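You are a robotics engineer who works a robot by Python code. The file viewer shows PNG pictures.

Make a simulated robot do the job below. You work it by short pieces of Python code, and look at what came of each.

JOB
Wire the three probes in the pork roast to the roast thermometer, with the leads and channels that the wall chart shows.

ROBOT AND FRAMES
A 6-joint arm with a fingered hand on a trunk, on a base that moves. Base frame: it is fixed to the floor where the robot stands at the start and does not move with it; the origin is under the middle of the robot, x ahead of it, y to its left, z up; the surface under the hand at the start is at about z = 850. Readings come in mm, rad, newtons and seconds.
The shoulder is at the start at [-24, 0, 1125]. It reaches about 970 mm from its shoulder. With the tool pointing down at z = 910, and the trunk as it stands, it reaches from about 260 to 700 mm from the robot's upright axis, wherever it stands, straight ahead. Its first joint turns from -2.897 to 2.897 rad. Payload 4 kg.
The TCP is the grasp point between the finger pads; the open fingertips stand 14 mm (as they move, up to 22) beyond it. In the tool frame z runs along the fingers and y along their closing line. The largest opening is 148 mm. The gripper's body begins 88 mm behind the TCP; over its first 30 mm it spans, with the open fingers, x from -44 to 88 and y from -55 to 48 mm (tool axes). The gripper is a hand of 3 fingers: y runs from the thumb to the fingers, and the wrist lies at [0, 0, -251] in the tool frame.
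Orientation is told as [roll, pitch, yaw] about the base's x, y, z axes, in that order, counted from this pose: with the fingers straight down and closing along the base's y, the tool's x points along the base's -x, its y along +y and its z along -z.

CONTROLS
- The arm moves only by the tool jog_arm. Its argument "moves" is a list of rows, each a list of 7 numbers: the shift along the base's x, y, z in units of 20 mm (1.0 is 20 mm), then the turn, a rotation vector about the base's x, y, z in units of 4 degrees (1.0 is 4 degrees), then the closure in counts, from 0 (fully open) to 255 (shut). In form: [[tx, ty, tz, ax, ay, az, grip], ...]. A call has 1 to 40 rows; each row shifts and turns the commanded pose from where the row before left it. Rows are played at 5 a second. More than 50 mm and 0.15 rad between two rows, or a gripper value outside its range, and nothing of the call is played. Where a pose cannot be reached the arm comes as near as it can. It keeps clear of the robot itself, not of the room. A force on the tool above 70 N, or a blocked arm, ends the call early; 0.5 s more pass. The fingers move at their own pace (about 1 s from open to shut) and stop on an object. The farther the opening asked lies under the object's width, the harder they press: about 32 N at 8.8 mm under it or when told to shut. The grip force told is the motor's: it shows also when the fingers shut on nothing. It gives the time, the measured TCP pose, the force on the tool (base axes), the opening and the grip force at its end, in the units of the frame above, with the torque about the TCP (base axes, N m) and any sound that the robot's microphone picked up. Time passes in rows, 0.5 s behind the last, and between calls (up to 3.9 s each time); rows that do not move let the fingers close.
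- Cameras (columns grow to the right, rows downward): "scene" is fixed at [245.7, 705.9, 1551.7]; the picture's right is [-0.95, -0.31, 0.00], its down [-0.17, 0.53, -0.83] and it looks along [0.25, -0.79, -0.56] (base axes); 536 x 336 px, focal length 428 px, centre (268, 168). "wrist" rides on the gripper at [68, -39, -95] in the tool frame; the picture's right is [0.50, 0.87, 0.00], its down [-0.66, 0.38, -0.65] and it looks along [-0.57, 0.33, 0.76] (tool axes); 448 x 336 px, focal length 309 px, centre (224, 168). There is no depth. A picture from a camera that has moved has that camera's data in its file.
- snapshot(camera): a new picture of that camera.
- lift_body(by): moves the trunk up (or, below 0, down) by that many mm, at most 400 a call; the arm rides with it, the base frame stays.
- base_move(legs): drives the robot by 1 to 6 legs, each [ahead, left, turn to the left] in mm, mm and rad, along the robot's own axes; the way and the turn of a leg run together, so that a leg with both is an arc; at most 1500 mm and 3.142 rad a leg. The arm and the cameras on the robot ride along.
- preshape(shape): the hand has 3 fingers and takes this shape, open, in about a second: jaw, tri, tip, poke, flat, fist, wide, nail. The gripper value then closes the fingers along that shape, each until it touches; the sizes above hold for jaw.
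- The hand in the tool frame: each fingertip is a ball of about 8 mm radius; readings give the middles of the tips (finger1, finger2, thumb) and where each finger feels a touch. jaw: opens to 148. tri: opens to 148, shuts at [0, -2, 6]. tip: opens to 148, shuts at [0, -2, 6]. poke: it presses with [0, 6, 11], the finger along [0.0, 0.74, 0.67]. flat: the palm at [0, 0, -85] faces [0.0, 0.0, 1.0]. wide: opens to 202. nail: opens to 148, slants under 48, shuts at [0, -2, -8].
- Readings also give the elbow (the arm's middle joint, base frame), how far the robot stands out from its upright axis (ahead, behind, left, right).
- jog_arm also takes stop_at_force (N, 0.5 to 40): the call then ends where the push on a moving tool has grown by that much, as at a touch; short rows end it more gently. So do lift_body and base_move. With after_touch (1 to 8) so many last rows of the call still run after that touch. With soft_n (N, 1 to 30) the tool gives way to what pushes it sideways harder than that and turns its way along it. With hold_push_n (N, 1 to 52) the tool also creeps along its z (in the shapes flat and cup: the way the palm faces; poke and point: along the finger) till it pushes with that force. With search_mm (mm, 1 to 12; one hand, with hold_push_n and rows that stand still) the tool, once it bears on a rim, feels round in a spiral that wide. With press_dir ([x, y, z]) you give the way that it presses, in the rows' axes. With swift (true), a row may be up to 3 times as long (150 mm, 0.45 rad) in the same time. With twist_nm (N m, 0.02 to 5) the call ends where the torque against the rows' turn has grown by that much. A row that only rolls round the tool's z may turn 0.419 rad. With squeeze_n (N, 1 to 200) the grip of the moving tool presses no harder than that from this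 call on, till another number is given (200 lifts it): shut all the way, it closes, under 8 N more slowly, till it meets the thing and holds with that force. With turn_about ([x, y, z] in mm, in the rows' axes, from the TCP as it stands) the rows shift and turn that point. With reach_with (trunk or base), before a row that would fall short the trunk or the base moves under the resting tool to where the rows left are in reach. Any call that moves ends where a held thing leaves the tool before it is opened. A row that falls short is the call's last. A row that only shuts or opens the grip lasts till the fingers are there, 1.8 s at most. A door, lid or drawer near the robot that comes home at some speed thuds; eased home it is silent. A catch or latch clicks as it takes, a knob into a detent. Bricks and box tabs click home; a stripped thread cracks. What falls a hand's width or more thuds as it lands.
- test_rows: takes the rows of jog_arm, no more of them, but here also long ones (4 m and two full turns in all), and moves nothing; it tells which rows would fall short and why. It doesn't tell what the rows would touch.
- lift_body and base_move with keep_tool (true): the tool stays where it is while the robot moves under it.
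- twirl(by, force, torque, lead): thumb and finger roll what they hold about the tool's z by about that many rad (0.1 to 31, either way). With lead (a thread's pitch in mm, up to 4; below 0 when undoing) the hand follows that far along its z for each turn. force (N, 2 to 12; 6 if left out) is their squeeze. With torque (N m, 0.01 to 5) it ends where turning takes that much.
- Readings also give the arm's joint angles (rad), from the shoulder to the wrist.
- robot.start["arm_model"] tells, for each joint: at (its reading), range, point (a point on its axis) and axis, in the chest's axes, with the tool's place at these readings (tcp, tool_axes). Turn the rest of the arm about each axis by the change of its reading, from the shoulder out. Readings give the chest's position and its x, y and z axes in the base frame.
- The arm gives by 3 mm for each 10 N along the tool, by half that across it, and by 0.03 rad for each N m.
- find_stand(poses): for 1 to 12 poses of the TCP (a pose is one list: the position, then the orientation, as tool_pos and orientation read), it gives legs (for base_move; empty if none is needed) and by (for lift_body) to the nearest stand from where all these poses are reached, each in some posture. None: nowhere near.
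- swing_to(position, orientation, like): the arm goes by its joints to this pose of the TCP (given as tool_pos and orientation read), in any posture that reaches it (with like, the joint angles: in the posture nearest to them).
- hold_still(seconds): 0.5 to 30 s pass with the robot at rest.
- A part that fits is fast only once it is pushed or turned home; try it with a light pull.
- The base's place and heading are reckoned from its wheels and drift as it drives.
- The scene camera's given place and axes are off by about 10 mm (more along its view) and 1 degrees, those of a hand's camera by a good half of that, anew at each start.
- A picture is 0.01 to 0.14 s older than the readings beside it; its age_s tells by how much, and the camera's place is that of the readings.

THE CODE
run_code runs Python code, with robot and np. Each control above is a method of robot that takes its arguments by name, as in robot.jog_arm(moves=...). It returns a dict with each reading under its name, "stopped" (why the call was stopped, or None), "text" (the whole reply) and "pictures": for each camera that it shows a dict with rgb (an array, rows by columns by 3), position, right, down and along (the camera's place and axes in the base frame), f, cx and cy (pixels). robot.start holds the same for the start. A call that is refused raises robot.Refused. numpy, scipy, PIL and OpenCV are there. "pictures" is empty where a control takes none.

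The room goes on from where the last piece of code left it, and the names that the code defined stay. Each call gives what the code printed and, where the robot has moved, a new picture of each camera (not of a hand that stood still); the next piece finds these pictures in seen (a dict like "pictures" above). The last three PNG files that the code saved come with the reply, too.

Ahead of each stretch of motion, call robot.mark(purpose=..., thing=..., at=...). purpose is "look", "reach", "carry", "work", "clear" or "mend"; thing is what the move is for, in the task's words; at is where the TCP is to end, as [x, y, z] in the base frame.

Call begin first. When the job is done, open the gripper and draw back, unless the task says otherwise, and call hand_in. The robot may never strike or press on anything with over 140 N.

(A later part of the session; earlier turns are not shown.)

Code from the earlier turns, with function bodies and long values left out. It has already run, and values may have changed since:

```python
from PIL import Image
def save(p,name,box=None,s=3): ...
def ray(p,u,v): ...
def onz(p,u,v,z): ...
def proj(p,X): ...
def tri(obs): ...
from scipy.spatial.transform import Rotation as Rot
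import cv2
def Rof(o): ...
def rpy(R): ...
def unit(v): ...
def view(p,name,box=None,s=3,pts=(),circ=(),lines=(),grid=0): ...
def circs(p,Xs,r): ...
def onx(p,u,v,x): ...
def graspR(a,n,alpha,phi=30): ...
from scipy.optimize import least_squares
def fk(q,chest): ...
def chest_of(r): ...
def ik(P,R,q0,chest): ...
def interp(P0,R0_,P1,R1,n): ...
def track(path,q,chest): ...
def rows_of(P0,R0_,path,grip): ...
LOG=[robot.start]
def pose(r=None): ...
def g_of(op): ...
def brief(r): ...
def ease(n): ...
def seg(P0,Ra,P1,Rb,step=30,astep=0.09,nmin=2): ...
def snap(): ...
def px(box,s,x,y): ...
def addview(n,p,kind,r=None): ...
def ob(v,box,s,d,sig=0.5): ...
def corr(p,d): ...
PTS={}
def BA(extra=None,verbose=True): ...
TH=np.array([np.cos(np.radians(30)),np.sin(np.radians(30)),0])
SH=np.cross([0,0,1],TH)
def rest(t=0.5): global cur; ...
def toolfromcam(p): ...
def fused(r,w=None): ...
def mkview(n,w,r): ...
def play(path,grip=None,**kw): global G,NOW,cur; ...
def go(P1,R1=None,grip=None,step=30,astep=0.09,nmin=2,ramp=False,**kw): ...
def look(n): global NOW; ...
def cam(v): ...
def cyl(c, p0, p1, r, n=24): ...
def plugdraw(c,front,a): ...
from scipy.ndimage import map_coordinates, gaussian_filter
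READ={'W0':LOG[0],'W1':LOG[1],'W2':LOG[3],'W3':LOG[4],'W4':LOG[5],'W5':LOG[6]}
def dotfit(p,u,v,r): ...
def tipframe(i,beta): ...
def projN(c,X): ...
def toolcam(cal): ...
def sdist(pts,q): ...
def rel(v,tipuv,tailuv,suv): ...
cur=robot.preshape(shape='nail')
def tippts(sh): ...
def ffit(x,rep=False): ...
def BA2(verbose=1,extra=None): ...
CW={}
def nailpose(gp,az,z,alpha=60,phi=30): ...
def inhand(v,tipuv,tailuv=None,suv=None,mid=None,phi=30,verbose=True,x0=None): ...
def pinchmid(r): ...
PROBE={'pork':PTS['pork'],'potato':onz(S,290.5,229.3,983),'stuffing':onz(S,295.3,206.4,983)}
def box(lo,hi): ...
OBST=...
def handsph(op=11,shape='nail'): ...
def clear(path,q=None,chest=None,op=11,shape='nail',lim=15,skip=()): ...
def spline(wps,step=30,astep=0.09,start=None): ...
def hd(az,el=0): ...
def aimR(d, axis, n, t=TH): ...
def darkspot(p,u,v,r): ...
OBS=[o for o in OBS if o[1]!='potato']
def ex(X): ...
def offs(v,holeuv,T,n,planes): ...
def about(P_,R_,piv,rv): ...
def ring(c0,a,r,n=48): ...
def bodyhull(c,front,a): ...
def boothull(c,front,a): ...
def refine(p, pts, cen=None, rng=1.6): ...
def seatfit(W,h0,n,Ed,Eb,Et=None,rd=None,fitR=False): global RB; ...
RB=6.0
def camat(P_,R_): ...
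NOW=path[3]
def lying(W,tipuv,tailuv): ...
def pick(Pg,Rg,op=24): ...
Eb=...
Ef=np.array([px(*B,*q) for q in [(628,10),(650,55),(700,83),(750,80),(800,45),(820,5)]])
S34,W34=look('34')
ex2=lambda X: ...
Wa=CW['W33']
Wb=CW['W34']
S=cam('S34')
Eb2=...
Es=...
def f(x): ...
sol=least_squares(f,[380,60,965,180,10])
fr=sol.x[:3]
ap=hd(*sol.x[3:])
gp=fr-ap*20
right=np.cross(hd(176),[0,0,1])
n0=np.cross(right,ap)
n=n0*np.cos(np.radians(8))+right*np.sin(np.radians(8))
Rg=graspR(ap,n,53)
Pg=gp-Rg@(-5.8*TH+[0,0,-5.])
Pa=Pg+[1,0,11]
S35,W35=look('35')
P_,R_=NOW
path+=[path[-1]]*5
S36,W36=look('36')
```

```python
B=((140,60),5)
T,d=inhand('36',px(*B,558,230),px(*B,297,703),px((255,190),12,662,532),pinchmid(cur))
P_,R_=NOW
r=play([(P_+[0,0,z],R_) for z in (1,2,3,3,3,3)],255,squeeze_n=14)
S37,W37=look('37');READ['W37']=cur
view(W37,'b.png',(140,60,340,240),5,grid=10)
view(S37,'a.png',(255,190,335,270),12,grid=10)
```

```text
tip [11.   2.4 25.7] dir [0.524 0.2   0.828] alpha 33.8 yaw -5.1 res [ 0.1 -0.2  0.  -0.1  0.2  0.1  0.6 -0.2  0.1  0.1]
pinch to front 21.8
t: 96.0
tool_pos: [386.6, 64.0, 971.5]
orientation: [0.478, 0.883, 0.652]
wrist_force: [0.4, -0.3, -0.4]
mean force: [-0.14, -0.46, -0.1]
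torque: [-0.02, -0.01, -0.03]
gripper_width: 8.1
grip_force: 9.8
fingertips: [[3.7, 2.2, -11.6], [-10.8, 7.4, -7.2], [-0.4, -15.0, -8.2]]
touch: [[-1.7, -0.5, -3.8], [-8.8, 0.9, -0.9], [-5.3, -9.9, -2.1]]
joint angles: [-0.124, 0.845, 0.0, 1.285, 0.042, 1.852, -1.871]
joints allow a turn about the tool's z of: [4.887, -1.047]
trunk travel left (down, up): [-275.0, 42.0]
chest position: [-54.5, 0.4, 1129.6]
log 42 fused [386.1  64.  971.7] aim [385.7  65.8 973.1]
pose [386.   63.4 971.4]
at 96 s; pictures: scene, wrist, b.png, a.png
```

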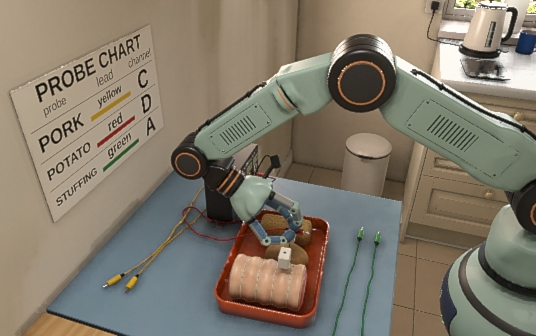

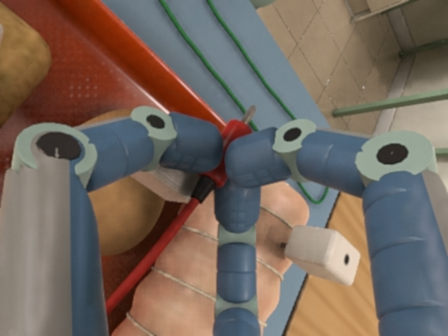

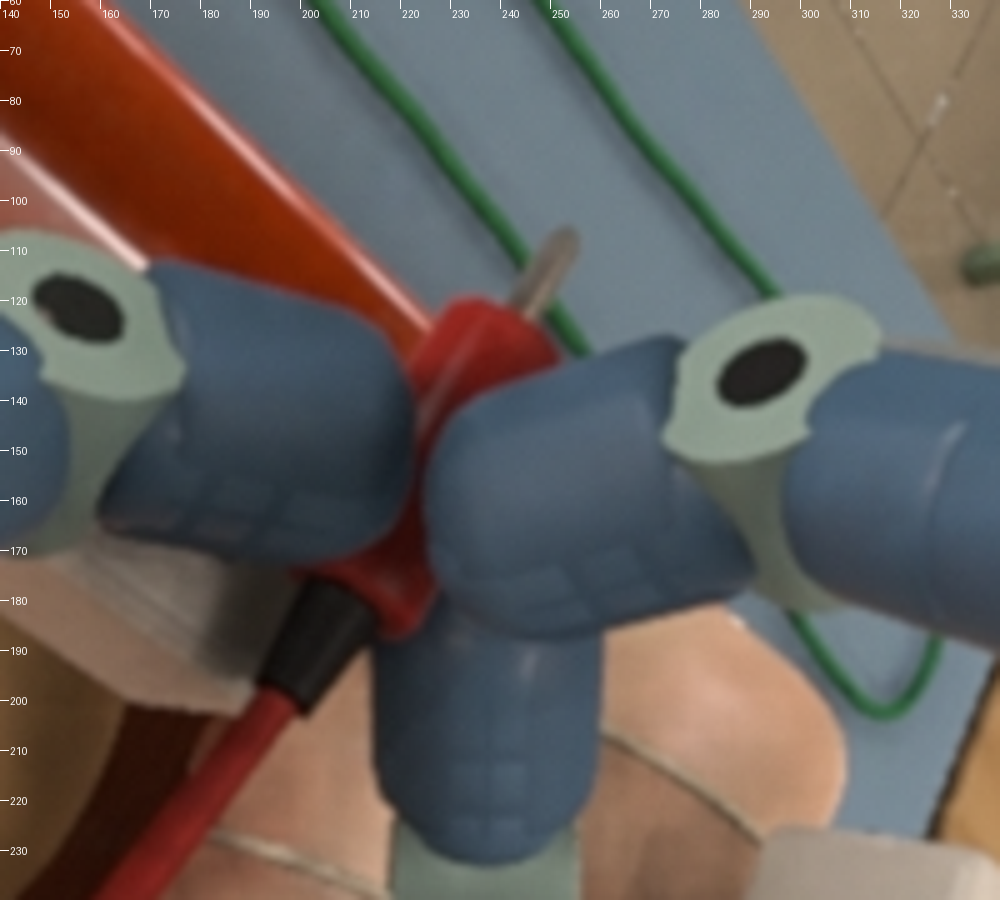

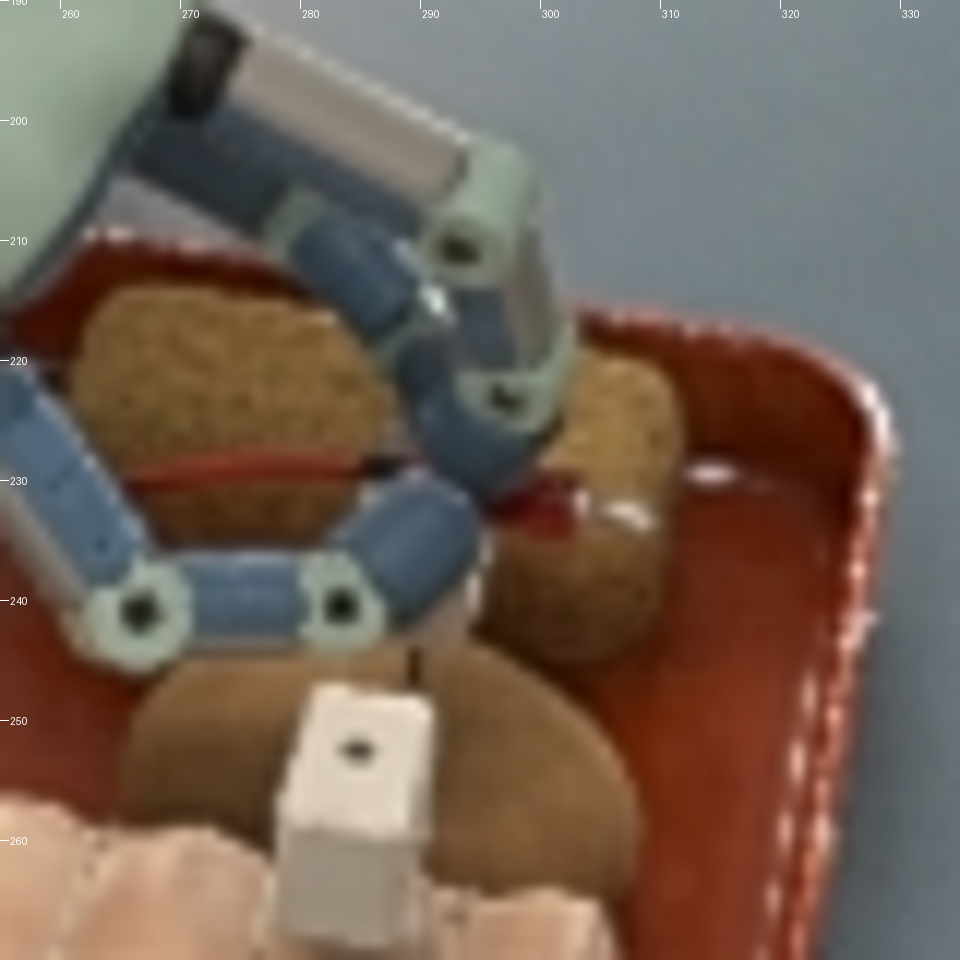

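```python
T,d=inhand('37',px(*B,569,231),px(*B,283,700),px((255,190),12,655,523),pinchmid(cur))
def tcross(T,d,z=-2): X=T+d*(z-T[2])/d[2];return round(X@TH,1),round(X@SH,1)
print(tcross(T,d))
r=rest(2.0);brief(r)
S38,W38=look('38');READ['W38']=cur
a_=view(W37,None,(180,90,280,220),6);b_=view(W38,None,(180,90,280,220),6)
im=Image.new('RGB',(1200,780));im.paste(a_,(0,0));im.paste(b_,(600,0));im.save('a.png')
def shift(pa,pb,box):
    A=cv2.cvtColor(pa['rgb'],cv2.COLOR_RGB2LAB)[...,1].astype(np.float32);Bm=cv2.cvtColor(pb['rgb'],cv2.COLOR_RGB2LAB)[...,1].astype(np.float32)
    La=cv2.cvtColor(pa['rgb'],cv2.COLOR_RGB2GRAY).astype(np.float32);Lb=cv2.cvtColor(pb['rgb'],cv2.COLOR_RGB2GRAY).astype(np.float32)
    x0,y0,x1,y1=box;yy,xx=np.mgrid[y0:y1,x0:x1]
    f=lambda s:np.r_[(map_coordinates(Bm,[yy+s[1],xx+s[0]],order=1)-A[y0:y1,x0:x1]).ravel(),0.5*(map_coordinates(Lb,[yy+s[1],xx+s[0]],order=1)-La[y0:y1,x0:x1]-s[2]).ravel()]
    return least_squares(f,[0.1,0.1,0],diff_step=1e-2).x[:2]
print(shift(W37,W38,(188,180,212,208)),shift(W37,W38,(224,108,256,126)))
```

```text
tip [11.5  3.1 25.2] dir [0.556 0.23  0.799] alpha 36.7 yaw -4.5 res [-0.1  0.3  0.  -0.   0.   1.3 -0.6 -0.   0.1 -0. ]
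pinch to front 20.4
(np.float64(-8.7), np.float64(-0.4))
t: 98.1
tool_pos: [386.6, 64.0, 971.4]
orientation: [0.478, 0.883, 0.652]
wrist_force: [-0.1, 0.0, 0.6]
mean force: [-0.07, 0.17, 0.03]
torque: [-0.02, 0.03, -0.01]
gripper_width: 7.6
grip_force: 9.8
fingertips: [[4.1, 1.9, -10.3], [-10.8, 7.4, -7.2], [-0.4, -15.0, -8.2]]
touch: [[-0.6, -1.3, -4.5], [-8.5, 0.4, -0.2], [-4.9, -10.1, -1.1]]
joint angles: [-0.124, 0.845, 0.0, 1.285, 0.042, 1.852, -1.871]
trunk travel left (down, up): [-275.0, 42.0]
chest position: [-54.5, 0.4, 1129.6]
pose [386.   63.4 971.4]
[1.13  0.118] [-1.27  -0.956]
at 98 s; pictures: scene, wrist, a.png
```

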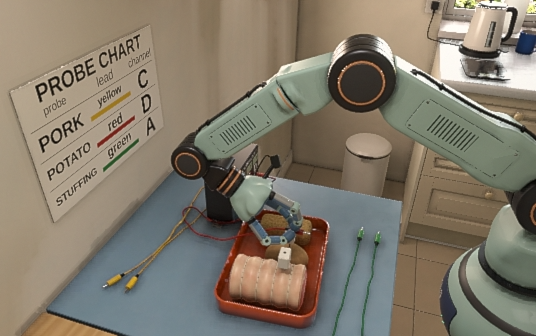

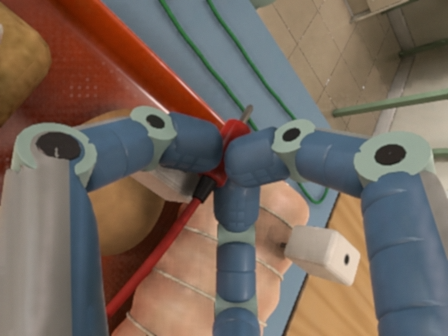

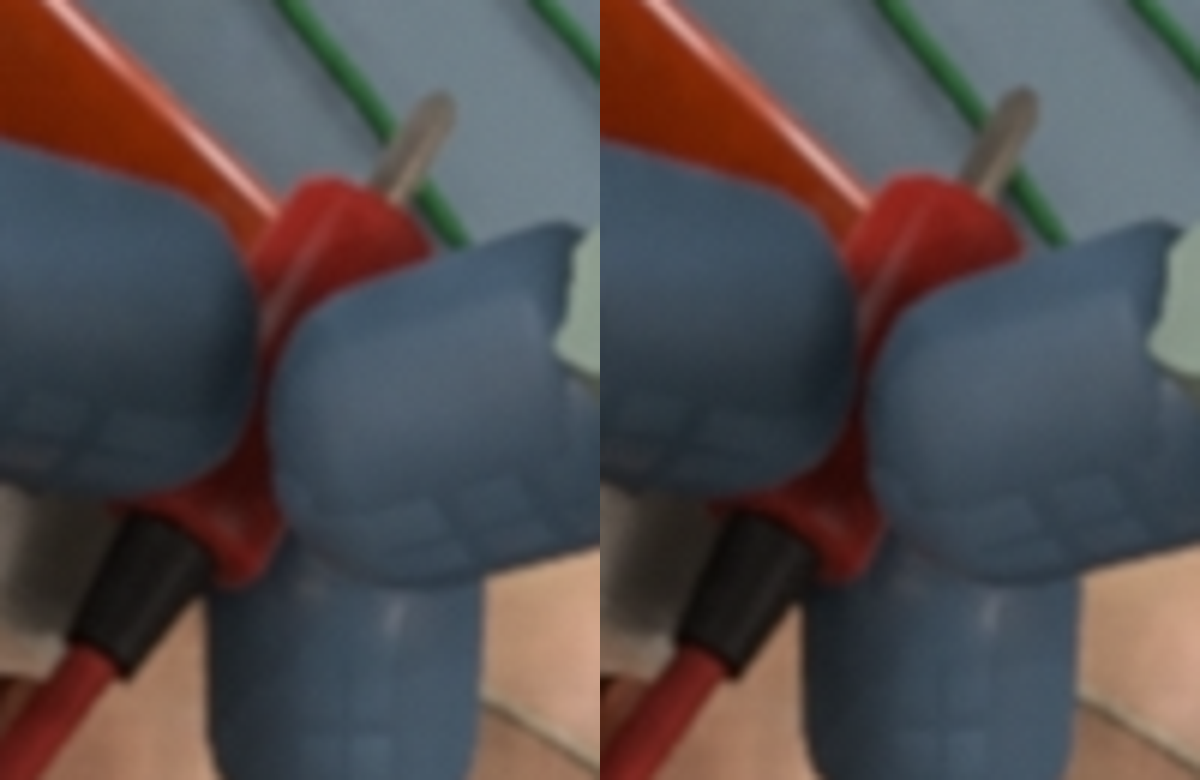

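```python
T,d=inhand('38',px((180,90),6,1022-600,93),px((180,90),6,705-600,660),None,pinchmid(cur))
P_,R_=NOW;tipw=P_+R_@T;aw=R_@d;rear=tipw-aw*40.8;print('rear',rear,'dir',aw)
robot.mark(purpose='mend',thing='red lead, second plug, deeper grip',at=[386,64,966])
dz=965.0-rear[2]
path=[(P_+[0,0,dz*k/3],R_) for k in (1,2,3)]+[(P_+[0,0,dz],R_)]*3
r=play(path,[255]*3+[g_of(19)]*3)
S39,W39=look('39');READ['W39']=cur
view(W39,'b.png',(140,60,340,240),5,grid=10)
view(S39,'a.png',(255,190,335,270),12,grid=10)
```

```text
tip [10.7  1.9 26.2] dir [0.531 0.202 0.823] alpha 34.3 yaw -5.2 res [-0.  -0.  -0.  -0.  -0.  -0.  -0.2  0.1]
pinch to front 19.7
rear [399.241  62.163 965.165] dir [-0.998 -0.061  0.006]
t: 99.9
tool_pos: [386.6, 64.0, 971.5]
orientation: [0.478, 0.883, 0.652]
wrist_force: [-0.4, 0.9, 0.0]
mean force: [0.23, 0.15, 0.24]
torque: [0.0, 0.01, 0.0]
gripper_width: 18.3
grip_force: 0.1
fingertips: [[13.5, 7.6, -8.1], [-15.4, 9.5, -8.0], [0.3, -18.0, -7.1]]
joint angles: [-0.124, 0.845, 0.0, 1.285, 0.042, 1.852, -1.871]
joints allow a turn about the tool's z of: [4.887, -1.047]
trunk travel left (down, up): [-275.0, 42.0]
chest position: [-54.6, 0.4, 1129.6]
log 44 fused [386.1  64.  971.7] aim [386.   63.4 971.2]
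pose [386.   63.4 971.4]
at 100 s; pictures: scene, wrist, b.png, a.png
```

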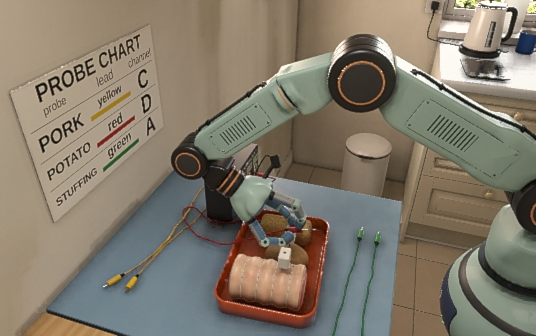

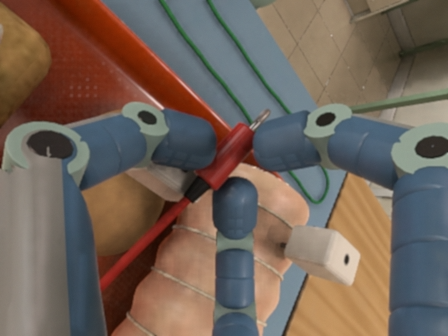

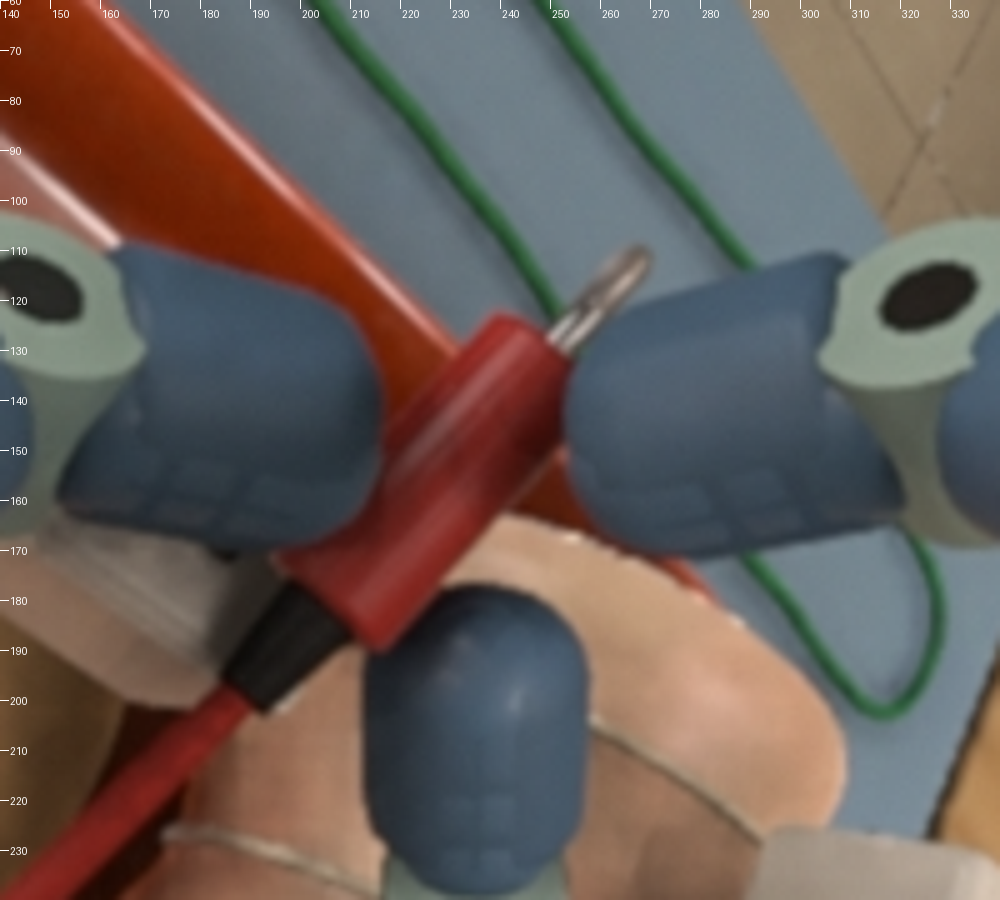

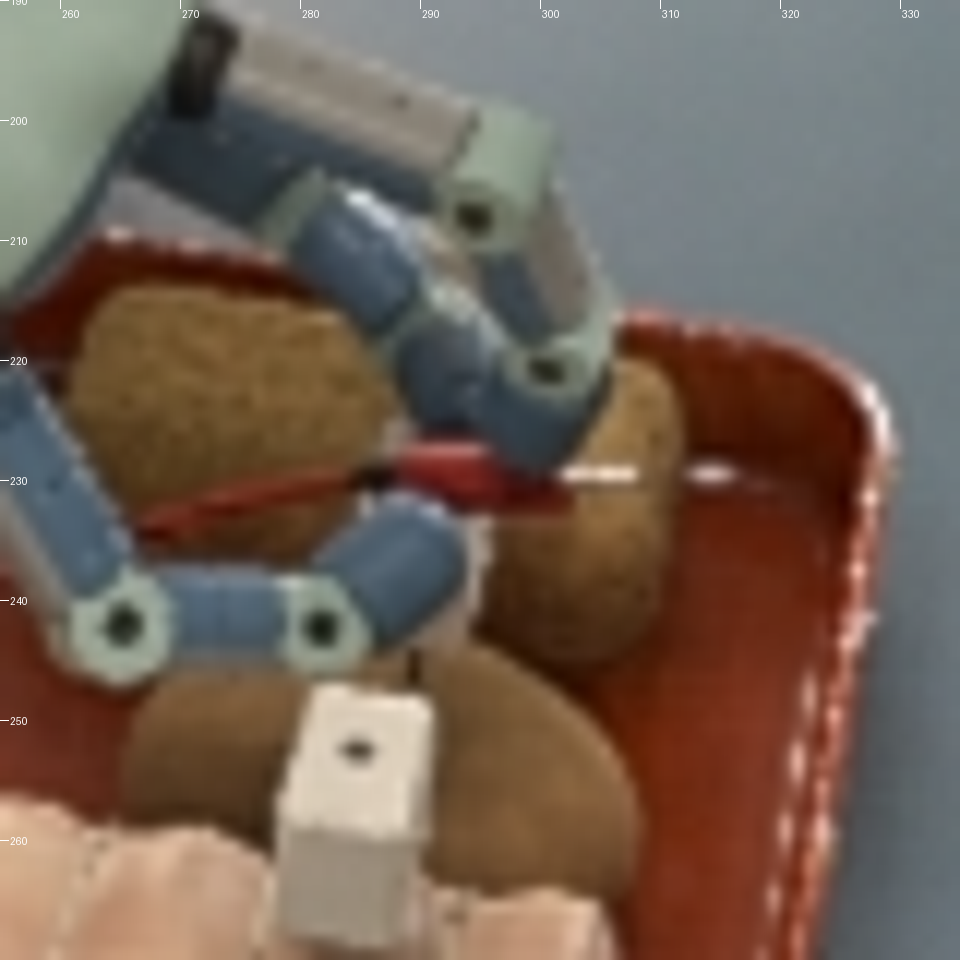

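```python
W=cam('W39');S=cam('S39')
view(W,'a.png',(140,60,340,230),5)
view(S,'b.png',(255,190,335,250),12)
view(S,'c.png',(0,0,536,336),2)
```

```text
(p, name, box=None, s=3, pts=(), circ=(), lines=(), grid=0)
at 100 s; pictures: a.png, b.png, c.png
```

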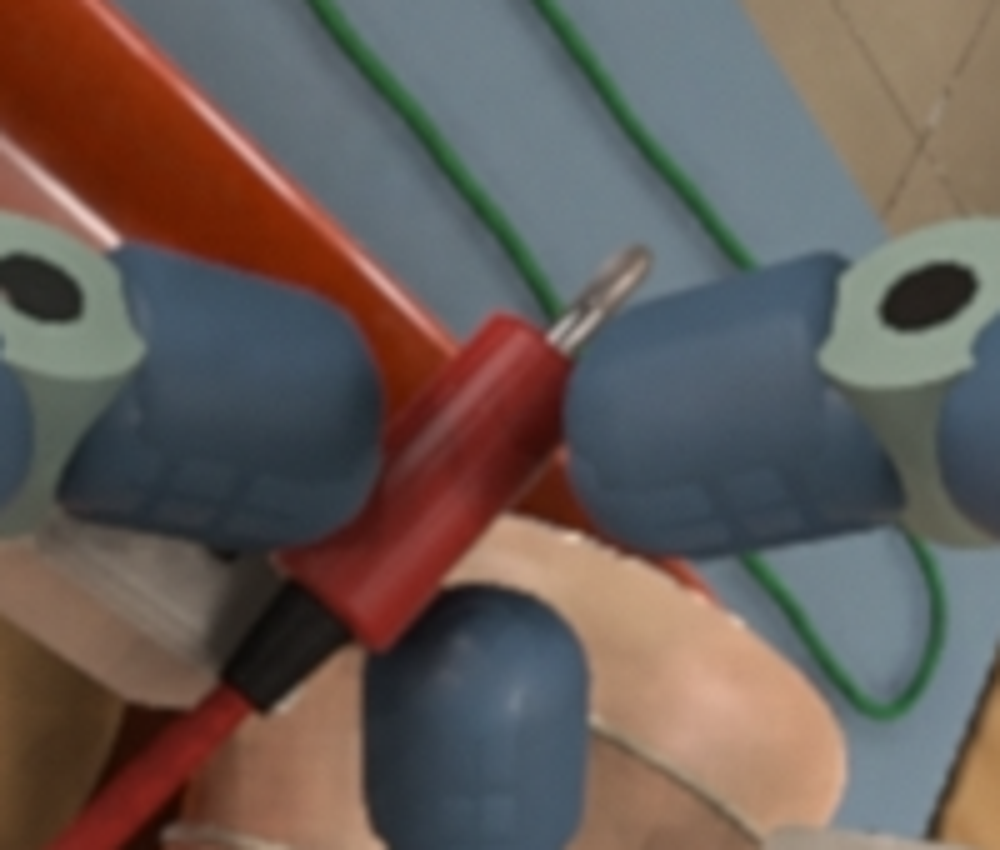

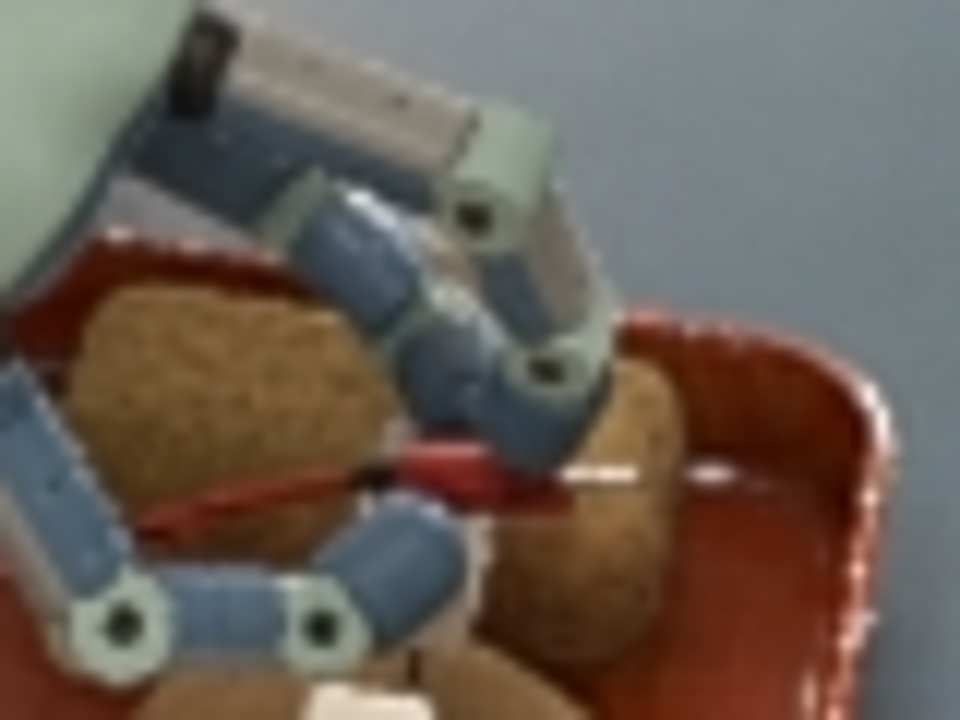

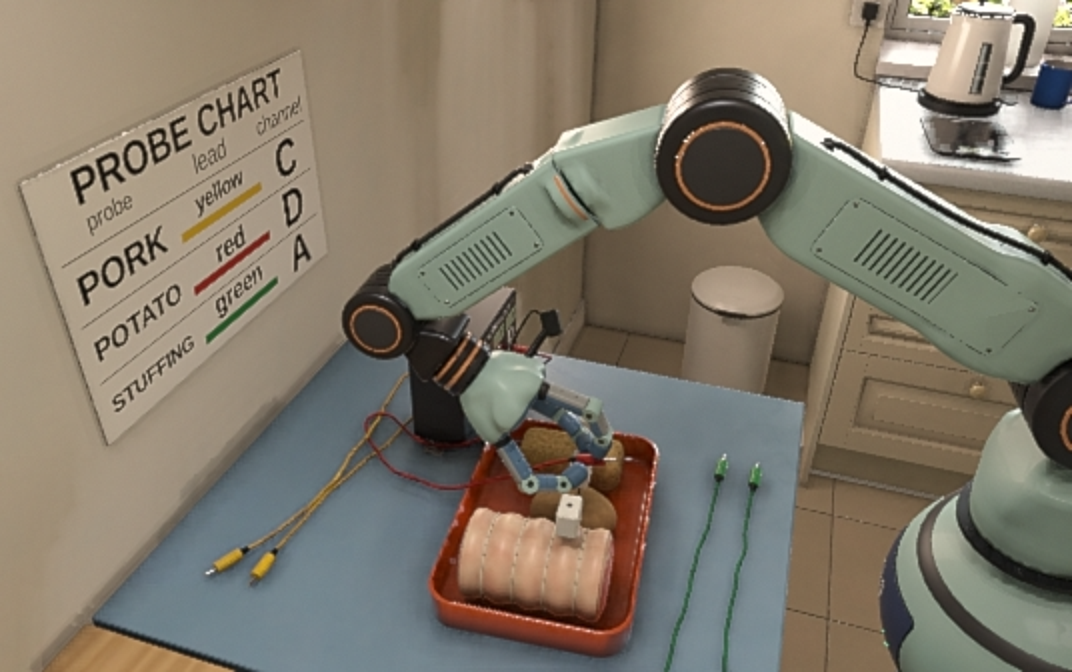

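```python
tipuv=px((140,60),5,642,255);tailuv=px((140,60),5,243,695);suv=px((255,190),12,637,473)
T,d=inhand('39',tipuv,tailuv,suv)
P_,R_=NOW
tip=P_+R_@T;a=R_@d
print('tip',tip,'a',a,'el',np.degrees(np.arcsin(a[2])),'az',np.degrees(np.arctan2(a[1],a[0])))
print('front',tip-13*a,'rear',tip-41*a,'tail',tip-50.8*a,'tcross',tcross(T,d))
for k,f in enumerate(cur['fingertips']): print(k,P_+R_@np.array(f))
print(OBST); print(TH,SH)
for i,r in enumerate(LOG[-14:]):
    print(len(LOG)-14+i,r['tool_pos'],r['orientation'],r['wrist_force'],r['gripper_width'],r['grip_force'],r['fingertips'],r.get('touch'))
```

```text
tip [17.1  6.2 15.7] dir [0.837 0.292 0.463] alpha 62.0 yaw -9.5 res [-0.1  0.2  0.   0.  -0.   0.8 -0.4]
tip [362.882  61.716 977.551] a [-0.879 -0.077  0.471] el 28.128581565444314 az -175.0098124976396
front [374.303  62.713 971.422] rear [398.902  64.861 958.222] tail [407.512  65.613 953.601] tcross (np.float64(-15.4), np.float64(3.1))
0 [383.93   65.617 988.604]
1 [397.918  78.48  966.748]
2 [396.314  47.05  970.369]
{'thermo': (array([ 573., -235.,  849.]), array([640., -38., 966.])), 'tray': (array([316., -82., 849.]), array([536., 216., 888.])), 'pork': (array([345., 105., 849.]), array([495., 200., 942.])), 'stuff': (array([370., -55., 849.]), array([505.,  15., 912.])), 'potato': (array([355.,  20., 849.]), array([470., 100., 915.])), 'wall': (array([ 822., -900.,    0.]), array([ 900.,  900., 2000.])), 'table': (array([ 180., -900.,    0.]), array([900. , 900. , 849.5])), 'p_pork': (array([376.499, 130.189, 953.933]), array([398.499, 162.189, 983.933])), 'p_potato': (array([390.752,  37.47 , 929.164]), array([412.752,  69.47 , 959.164])), 'p_stuffing': (array([404.154, -50.367, 919.188]), array([426.154, -18.367, 949.188])), 'plugD': (array([ 535., -217.,  880.]),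 array([ 573., -204.,  894.]))}
[0.866 0.5   0.   ] [-0.5    0.866  0.   ]
31 [542.0, -209.7, 888.2] [1.015, 0.974, -2.044] [4.2, 0.1, 1.8] 2.8 10.1 [[9.1, 6.4, -9.2], [-7.1, 5.0, -8.3], [-0.6, -8.4, -8.0]] [[5.0, 2.4, -0.2], [-1.5, 1.4, -7.9], [0.3, -4.2, -7.9]]
32 [525.0, -195.4, 950.6] [0.742, 0.859, -2.195] [0.8, -0.3, 0.1] 31.7 0.1 [[20.3, 11.9, -9.0], [-21.2, 12.9, -7.8], [0.1, -23.3, -9.3]] None
33 [615.4, 200.3, 884.3] [0.278, 0.446, -0.519] [0.1, 0.6, -0.6] 23.5 0.0 [[16.7, 10.0, -8.3], [-16.8, 10.3, -7.7], [-0.3, -20.2, -7.8]] None
34 [618.5, 201.3, 858.7] [0.285, 0.445, -0.518] [-0.2, 0.8, 6.8] 10.4 5.1 [[4.7, 2.9, -11.2], [-11.4, 7.7, -8.0], [-0.3, -15.4, -8.6]] [[-0.3, 0.3, -5.3], [-9.2, 2.0, -1.7], [-5.5, -10.0, -0.6]]
35 [617.8, 200.0, 886.7] [0.282, 0.446, -0.518] [0.0, 0.0, 0.2] 8.9 3.2 [[5.1, 3.3, -9.0], [-11.4, 7.7, -8.0], [0.0, -15.0, -7.5]] [None, [-8.6, 0.7, -0.7], [-4.5, -9.7, -0.8]]
36 [617.8, 200.1, 886.5] [0.282, 0.446, -0.518] [-0.5, 0.7, -0.9] 8.1 6.3 [[1.0, -0.1, -13.8], [-11.4, 7.7, -8.0], [0.0, -15.0, -7.5]] [None, [-7.7, 1.7, -1.4], [-5.4, -10.0, -1.4]]
37 [410.5, 70.6, 1031.1] [-0.451, -0.746, -0.005] [-1.3, -0.7, -0.2] 0.0 3.1 [[0.4, 1.3, -12.1], [-9.8, 7.9, -4.9], [-0.7, -11.4, -5.8]] None
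38 [410.2, 70.6, 1031.1] [-0.452, -0.743, -0.004] [0.0, 1.0, 0.0] 0.0 20.3 [[-1.2, 0.0, -12.8], [-9.1, 8.4, -5.3], [0.5, -9.5, -6.4]] None
39 [400.1, 65.3, 995.4] [0.291, 0.716, 0.509] [0.4, -0.3, 0.8] 27.2 0.0 [[18.7, 11.1, -7.9], [-18.6, 10.7, -7.9], [-0.3, -23.2, -7.5]] None
40 [387.2, 63.3, 971.5] [0.474, 0.883, 0.651] [-0.4, -0.7, 0.6] 27.1 0.1 [[18.7, 11.1, -7.9], [-18.6, 10.7, -7.9], [-0.1, -20.9, -7.7]] [None, None, [-6.2, -30.3, -4.5]]
41 [386.2, 65.8, 969.6] [0.478, 0.883, 0.652] [-0.4, 0.0, 0.5] 9.1 4.1 [[4.9, 3.1, -10.3], [-10.8, 7.4, -7.2], [-0.4, -15.0, -8.2]] [[0.9, -0.3, -1.8], [-8.8, 0.9, -2.5], [-5.9, -9.9, -3.4]]
42 [386.6, 64.0, 971.5] [0.478, 0.883, 0.652] [0.4, -0.3, -0.4] 8.1 9.8 [[3.7, 2.2, -11.6], [-10.8, 7.4, -7.2], [-0.4, -15.0, -8.2]] [[-1.7, -0.5, -3.8], [-8.8, 0.9, -0.9], [-5.3, -9.9, -2.1]]
43 [386.6, 64.0, 971.4] [0.478, 0.883, 0.652] [-0.1, 0.0, 0.6] 7.6 9.8 [[4.1, 1.9, -10.3], [-10.8, 7.4, -7.2], [-0.4, -15.0, -8.2]] [[-0.6, -1.3, -4.5], [-8.5, 0.4, -0.2], [-4.9, -10.1, -1.1]]
44 [386.6, 64.0, 971.5] [0.478, 0.883, 0.652] [-0.4, 0.9, 0.0] 18.3 0.1 [[13.5, 7.6, -8.1], [-15.4, 9.5, -8.0], [0.3, -18.0, -7.1]] None
at 100 s; pictures: none, as the robot has not moved
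```

```python
W=cam('W39');S=cam('S39')
rearuv=px((140,60),5,322,612);frontuv=px((140,60),5,530,345)
def f(x):
    rear=x[:3];a=hd(x[3],x[4])
    return np.r_[(proj(W,rear+41*a)-tipuv)/0.7,(proj(W,rear-9.8*a)-tailuv)/1.0,(proj(S,rear+41*a)-suv)/0.7,(rear[2]-(959.2+6*np.cos(np.radians(x[4]))))/0.4]
sol=least_squares(f,[400,62.5,965,181,17]);print(sol.x.round(1),sol.fun.round(1))
rear=sol.x[:3];a=hd(*sol.x[3:])
hp=PROBE['potato'] if isinstance(PROBE,dict) else None;print(hp)
top=[hp+[sx*10,sy*15,0] for sx,sy in((1,1),(1,-1),(-1,-1),(-1,1),(1,1))]
view(W,'a.png',(140,60,340,230),5,lines=[l for l in plugdraw(W,rear+28*a,a)]+[[proj(W,q) for q in top]],pts=[proj(W,hp)])
view(S,'b.png',(255,190,335,250),12,lines=[l for l in plugdraw(S,rear+28*a,a)]+[[proj(S,q) for q in top]])
lo,hi=hp+[-10,-15,-30],hp+[10,15,0]
def boxd(c): return np.linalg.norm(np.maximum(np.maximum(lo-c,c-hi),0))
for el in (0,8):
  for al in (36,42):
    for roll in (12,19,26):
        a0=hd(sol.x[3],el);n0=unit(np.array([0,0,1.])-a0*a0[2]);sd=np.cross(a0,n0)
        n1=n0*np.cos(np.radians(roll))+np.array([0,1,0])*np.sin(np.radians(roll))
        Rg=graspR(a0,n1,al);dd=Rg.T@a0
        X=-4.5*TH+[0,0,-2.]
        pm=-7.4*TH+[0,0,-8.];foot=X+dd*((pm-X)@dd);off=np.linalg.norm(pm-foot)
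        r0=np.array([rear[0],rear[1],959.2+6*np.cos(np.radians(el))])
        Pg=r0+a0*7.5-Rg@foot
        out={}
        for op in (19,11):
            for nm,c,r in handsph(op):
                if nm[:2] in('f1','f2'):
                    out[(op,nm[:2])]=min(out.get((op,nm[:2]),(99,)),(round(boxd(Pg+Rg@c)-r,1),nm))
        print(el,al,roll,Pg.round(1),'off',round(off,1),{k:(float(v[0]),v[1]) for k,v in out.items()})
```

```text
[401.2  61.1 965.  178.2  16.7] [ 0.2 -0.2 -0.5  0.5  1.1  0.5  0. ]
[401.752  53.47  959.164]
0 36 12 [382.9  62.1 967.6] off 1.2 {(19, 'f1'): (-1.2, 'f1k0'), (19, 'f2'): (-1.1, 'f2k0.5'), (11, 'f1'): (-2.2, 'f1k0'), (11, 'f2'): (-0.3, 'f2k0.5')}
0 36 19 [382.9  62.4 967.5] off 1.2 {(19, 'f1'): (-2.1, 'f1k0'), (19, 'f2'): (1.7, 'f2k0.5'), (11, 'f1'): (-3.4, 'f1k0'), (11, 'f2'): (2.1, 'f2k0.5')}
0 36 26 [382.9  62.7 967.4] off 1.2 {(19, 'f1'): (-2.9, 'f1k0'), (19, 'f2'): (3.5, 'f2k0'), (11, 'f1'): (-4.5, 'f1k0'), (11, 'f2'): (3.5, 'f2k0')}
0 42 12 [382.8  62.1 967.2] off 1.9 {(19, 'f1'): (-0.7, 'f1k0'), (19, 'f2'): (0.2, 'f2k0.5'), (11, 'f1'): (-1.6, 'f1k0'), (11, 'f2'): (0.9, 'f2k0.5')}
0 42 19 [382.9  62.3 967.1] off 1.9 {(19, 'f1'): (-1.7, 'f1k0'), (19, 'f2'): (2.6, 'f2k0'), (11, 'f1'): (-2.8, 'f1k0'), (11, 'f2'): (2.9, 'f2k0')}
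0 42 26 [382.9  62.5 967. ] off 1.9 {(19, 'f1'): (-2.6, 'f1k0'), (19, 'f2'): (4.2, 'f2k0'), (11, 'f1'): (-3.9, 'f1k0'), (11, 'f2'): (4.1, 'f2k0')}
8 36 12 [383.4  62.1 970.1] off 1.2 {(19, 'f1'): (-0.8, 'f1k0'), (19, 'f2'): (-1.0, 'f2k0.5'), (11, 'f1'): (-1.5, 'f1k0'), (11, 'f2'): (-0.1, 'f2k0.5')}
8 36 19 [383.4  62.4 970. ] off 1.2 {(19, 'f1'): (-1.9, 'f1k0'), (19, 'f2'): (1.8, 'f2k0.5'), (11, 'f1'): (-2.7, 'f1k0'), (11, 'f2'): (2.3, 'f2k0.5')}
8 36 26 [383.4  62.7 969.9] off 1.2 {(19, 'f1'): (-2.9, 'f1k0'), (19, 'f2'): (4.3, 'f2k0'), (11, 'f1'): (-3.9, 'f1k0'), (11, 'f2'): (4.4, 'f2k0')}
8 42 12 [383.3  62.  969.6] off 1.9 {(19, 'f1'): (-0.3, 'f1k0'), (19, 'f2'): (0.2, 'f2k0.5'), (11, 'f1'): (-0.8, 'f1k0'), (11, 'f2'): (1.1, 'f2k0.5')}
8 42 19 [383.3  62.3 969.6] off 1.9 {(19, 'f1'): (-1.4, 'f1k0'), (19, 'f2'): (3.0, 'f2k0.5'), (11, 'f1'): (-2.0, 'f1k0'), (11, 'f2'): (3.5, 'f2k0.5')}
8 42 26 [383.3  62.5 969.5] off 1.9 {(19, 'f1'): (-2.4, 'f1k0'), (19, 'f2'): (5.0, 'f2k0'), (11, 'f1'): (-3.2, 'f1k0'), (11, 'f2'): (5.0, 'f2k0')}
at 100 s; pictures: a.png, b.png
```

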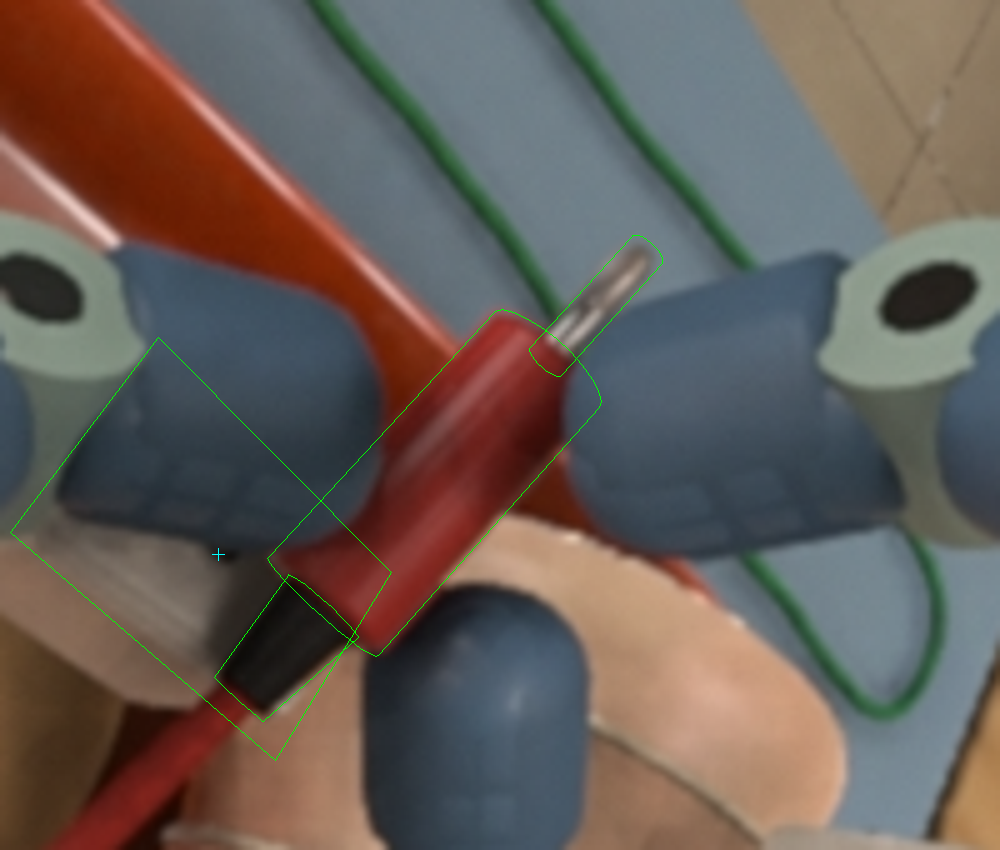

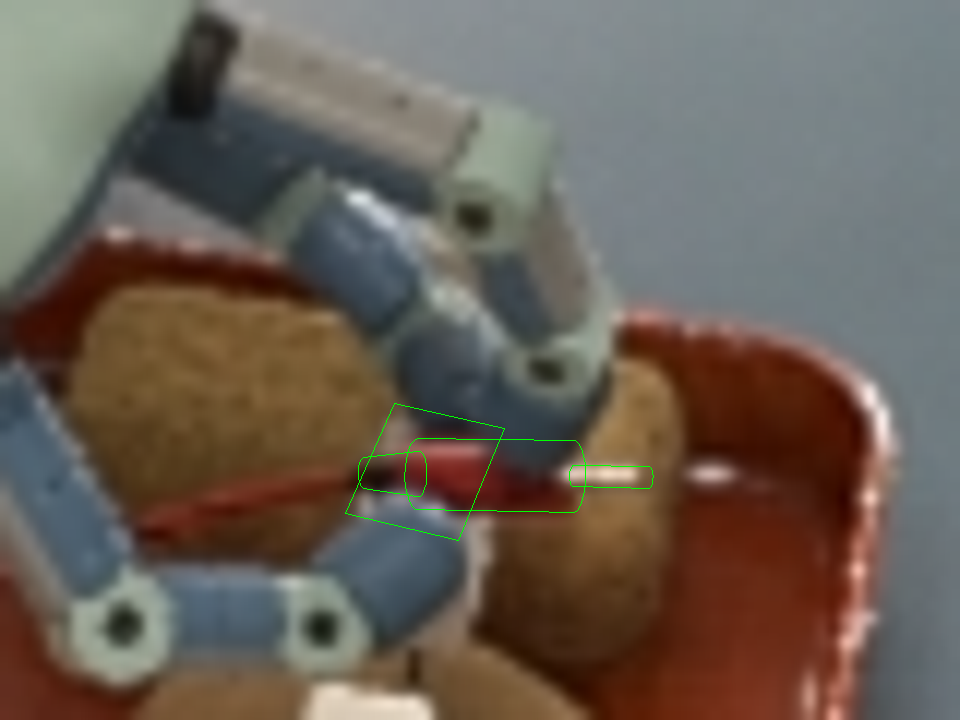

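```python
def headgrasp(rear,az,el,al,roll,along=7.5,tc=-4.5):
    a0=hd(az,el);n0=unit(np.array([0,0,1.])-a0*a0[2])
    n1=n0*np.cos(np.radians(roll))+np.array([0,1,0])*np.sin(np.radians(roll))
    Rg=graspR(a0,n1,al);dd=Rg.T@a0
    X=tc*TH+[0,0,-2.];pm=-7.4*TH+[0,0,-8.];foot=X+dd*((pm-X)@dd)
    return np.array(rear)+a0*along-Rg@foot,Rg
Pg,Rg=headgrasp([400.8,61.5,965.1],179,4,39,18)
print(Pg,rpy(Rg),np.degrees(Rot.from_matrix(Rg@NOW[1].T).as_rotvec()))
Pa=Pg+[0.8,0.3,2.2]
path=interp(*NOW,Pa,Rg,3)+interp(Pa,Rg,Pg,Rg,3)
clear(path,op=19,lim=20)
robot.mark(purpose='mend',thing='red lead plug',at=[float(v) for v in Pg])
play(path,g_of(19),stop_at_force=1.5)
S,W=look('40');READ['W40']=cur
view(W,'a.png',(140,60,340,230),5);view(S,'b.png',(255,190,335,250),12)
```

```text
[382.634  62.509 968.505] [0.224 0.98  0.484] [-10.243  -0.054   2.067]
clearance {'pork': (1.8, 'f1k1.5', 5), 'p_potato': (-2.3, 'f1k0', 5)}
ik err 0.0 max dq [0.02 0.01 0.   0.   0.03 0.01 0.04] q end [-0.17  0.86  0.    1.28 -0.05  1.87 -1.74] min|q6| 1.86 q5 -0.05 0.01
t: 101.5
tool_pos: [382.1, 63.2, 970.2]
orientation: [0.234, 0.982, 0.494]
wrist_force: [0.4, -0.5, 0.4]
torque: [0.0, -0.02, 0.06]
gripper_width: 18.3
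grip_force: 0.0
fingertips: [[15.4, 8.7, -8.6], [-15.4, 9.5, -8.0], [0.3, -18.0, -7.1]]
joint angles: [-0.175, 0.857, 0.0, 1.286, -0.047, 1.866, -1.74]
joints allow a turn about the tool's z of: [4.712, -1.222]
trunk travel left (down, up): [-275.0, 42.0]
chest position: [-54.5, 0.4, 1129.6]
log 45 fused [381.8  63.6 970. ] aim [382.6  62.5 968.5]
pose [381.2  63.7 969.3]
at 102 s; pictures: scene, wrist, a.png, b.png
```

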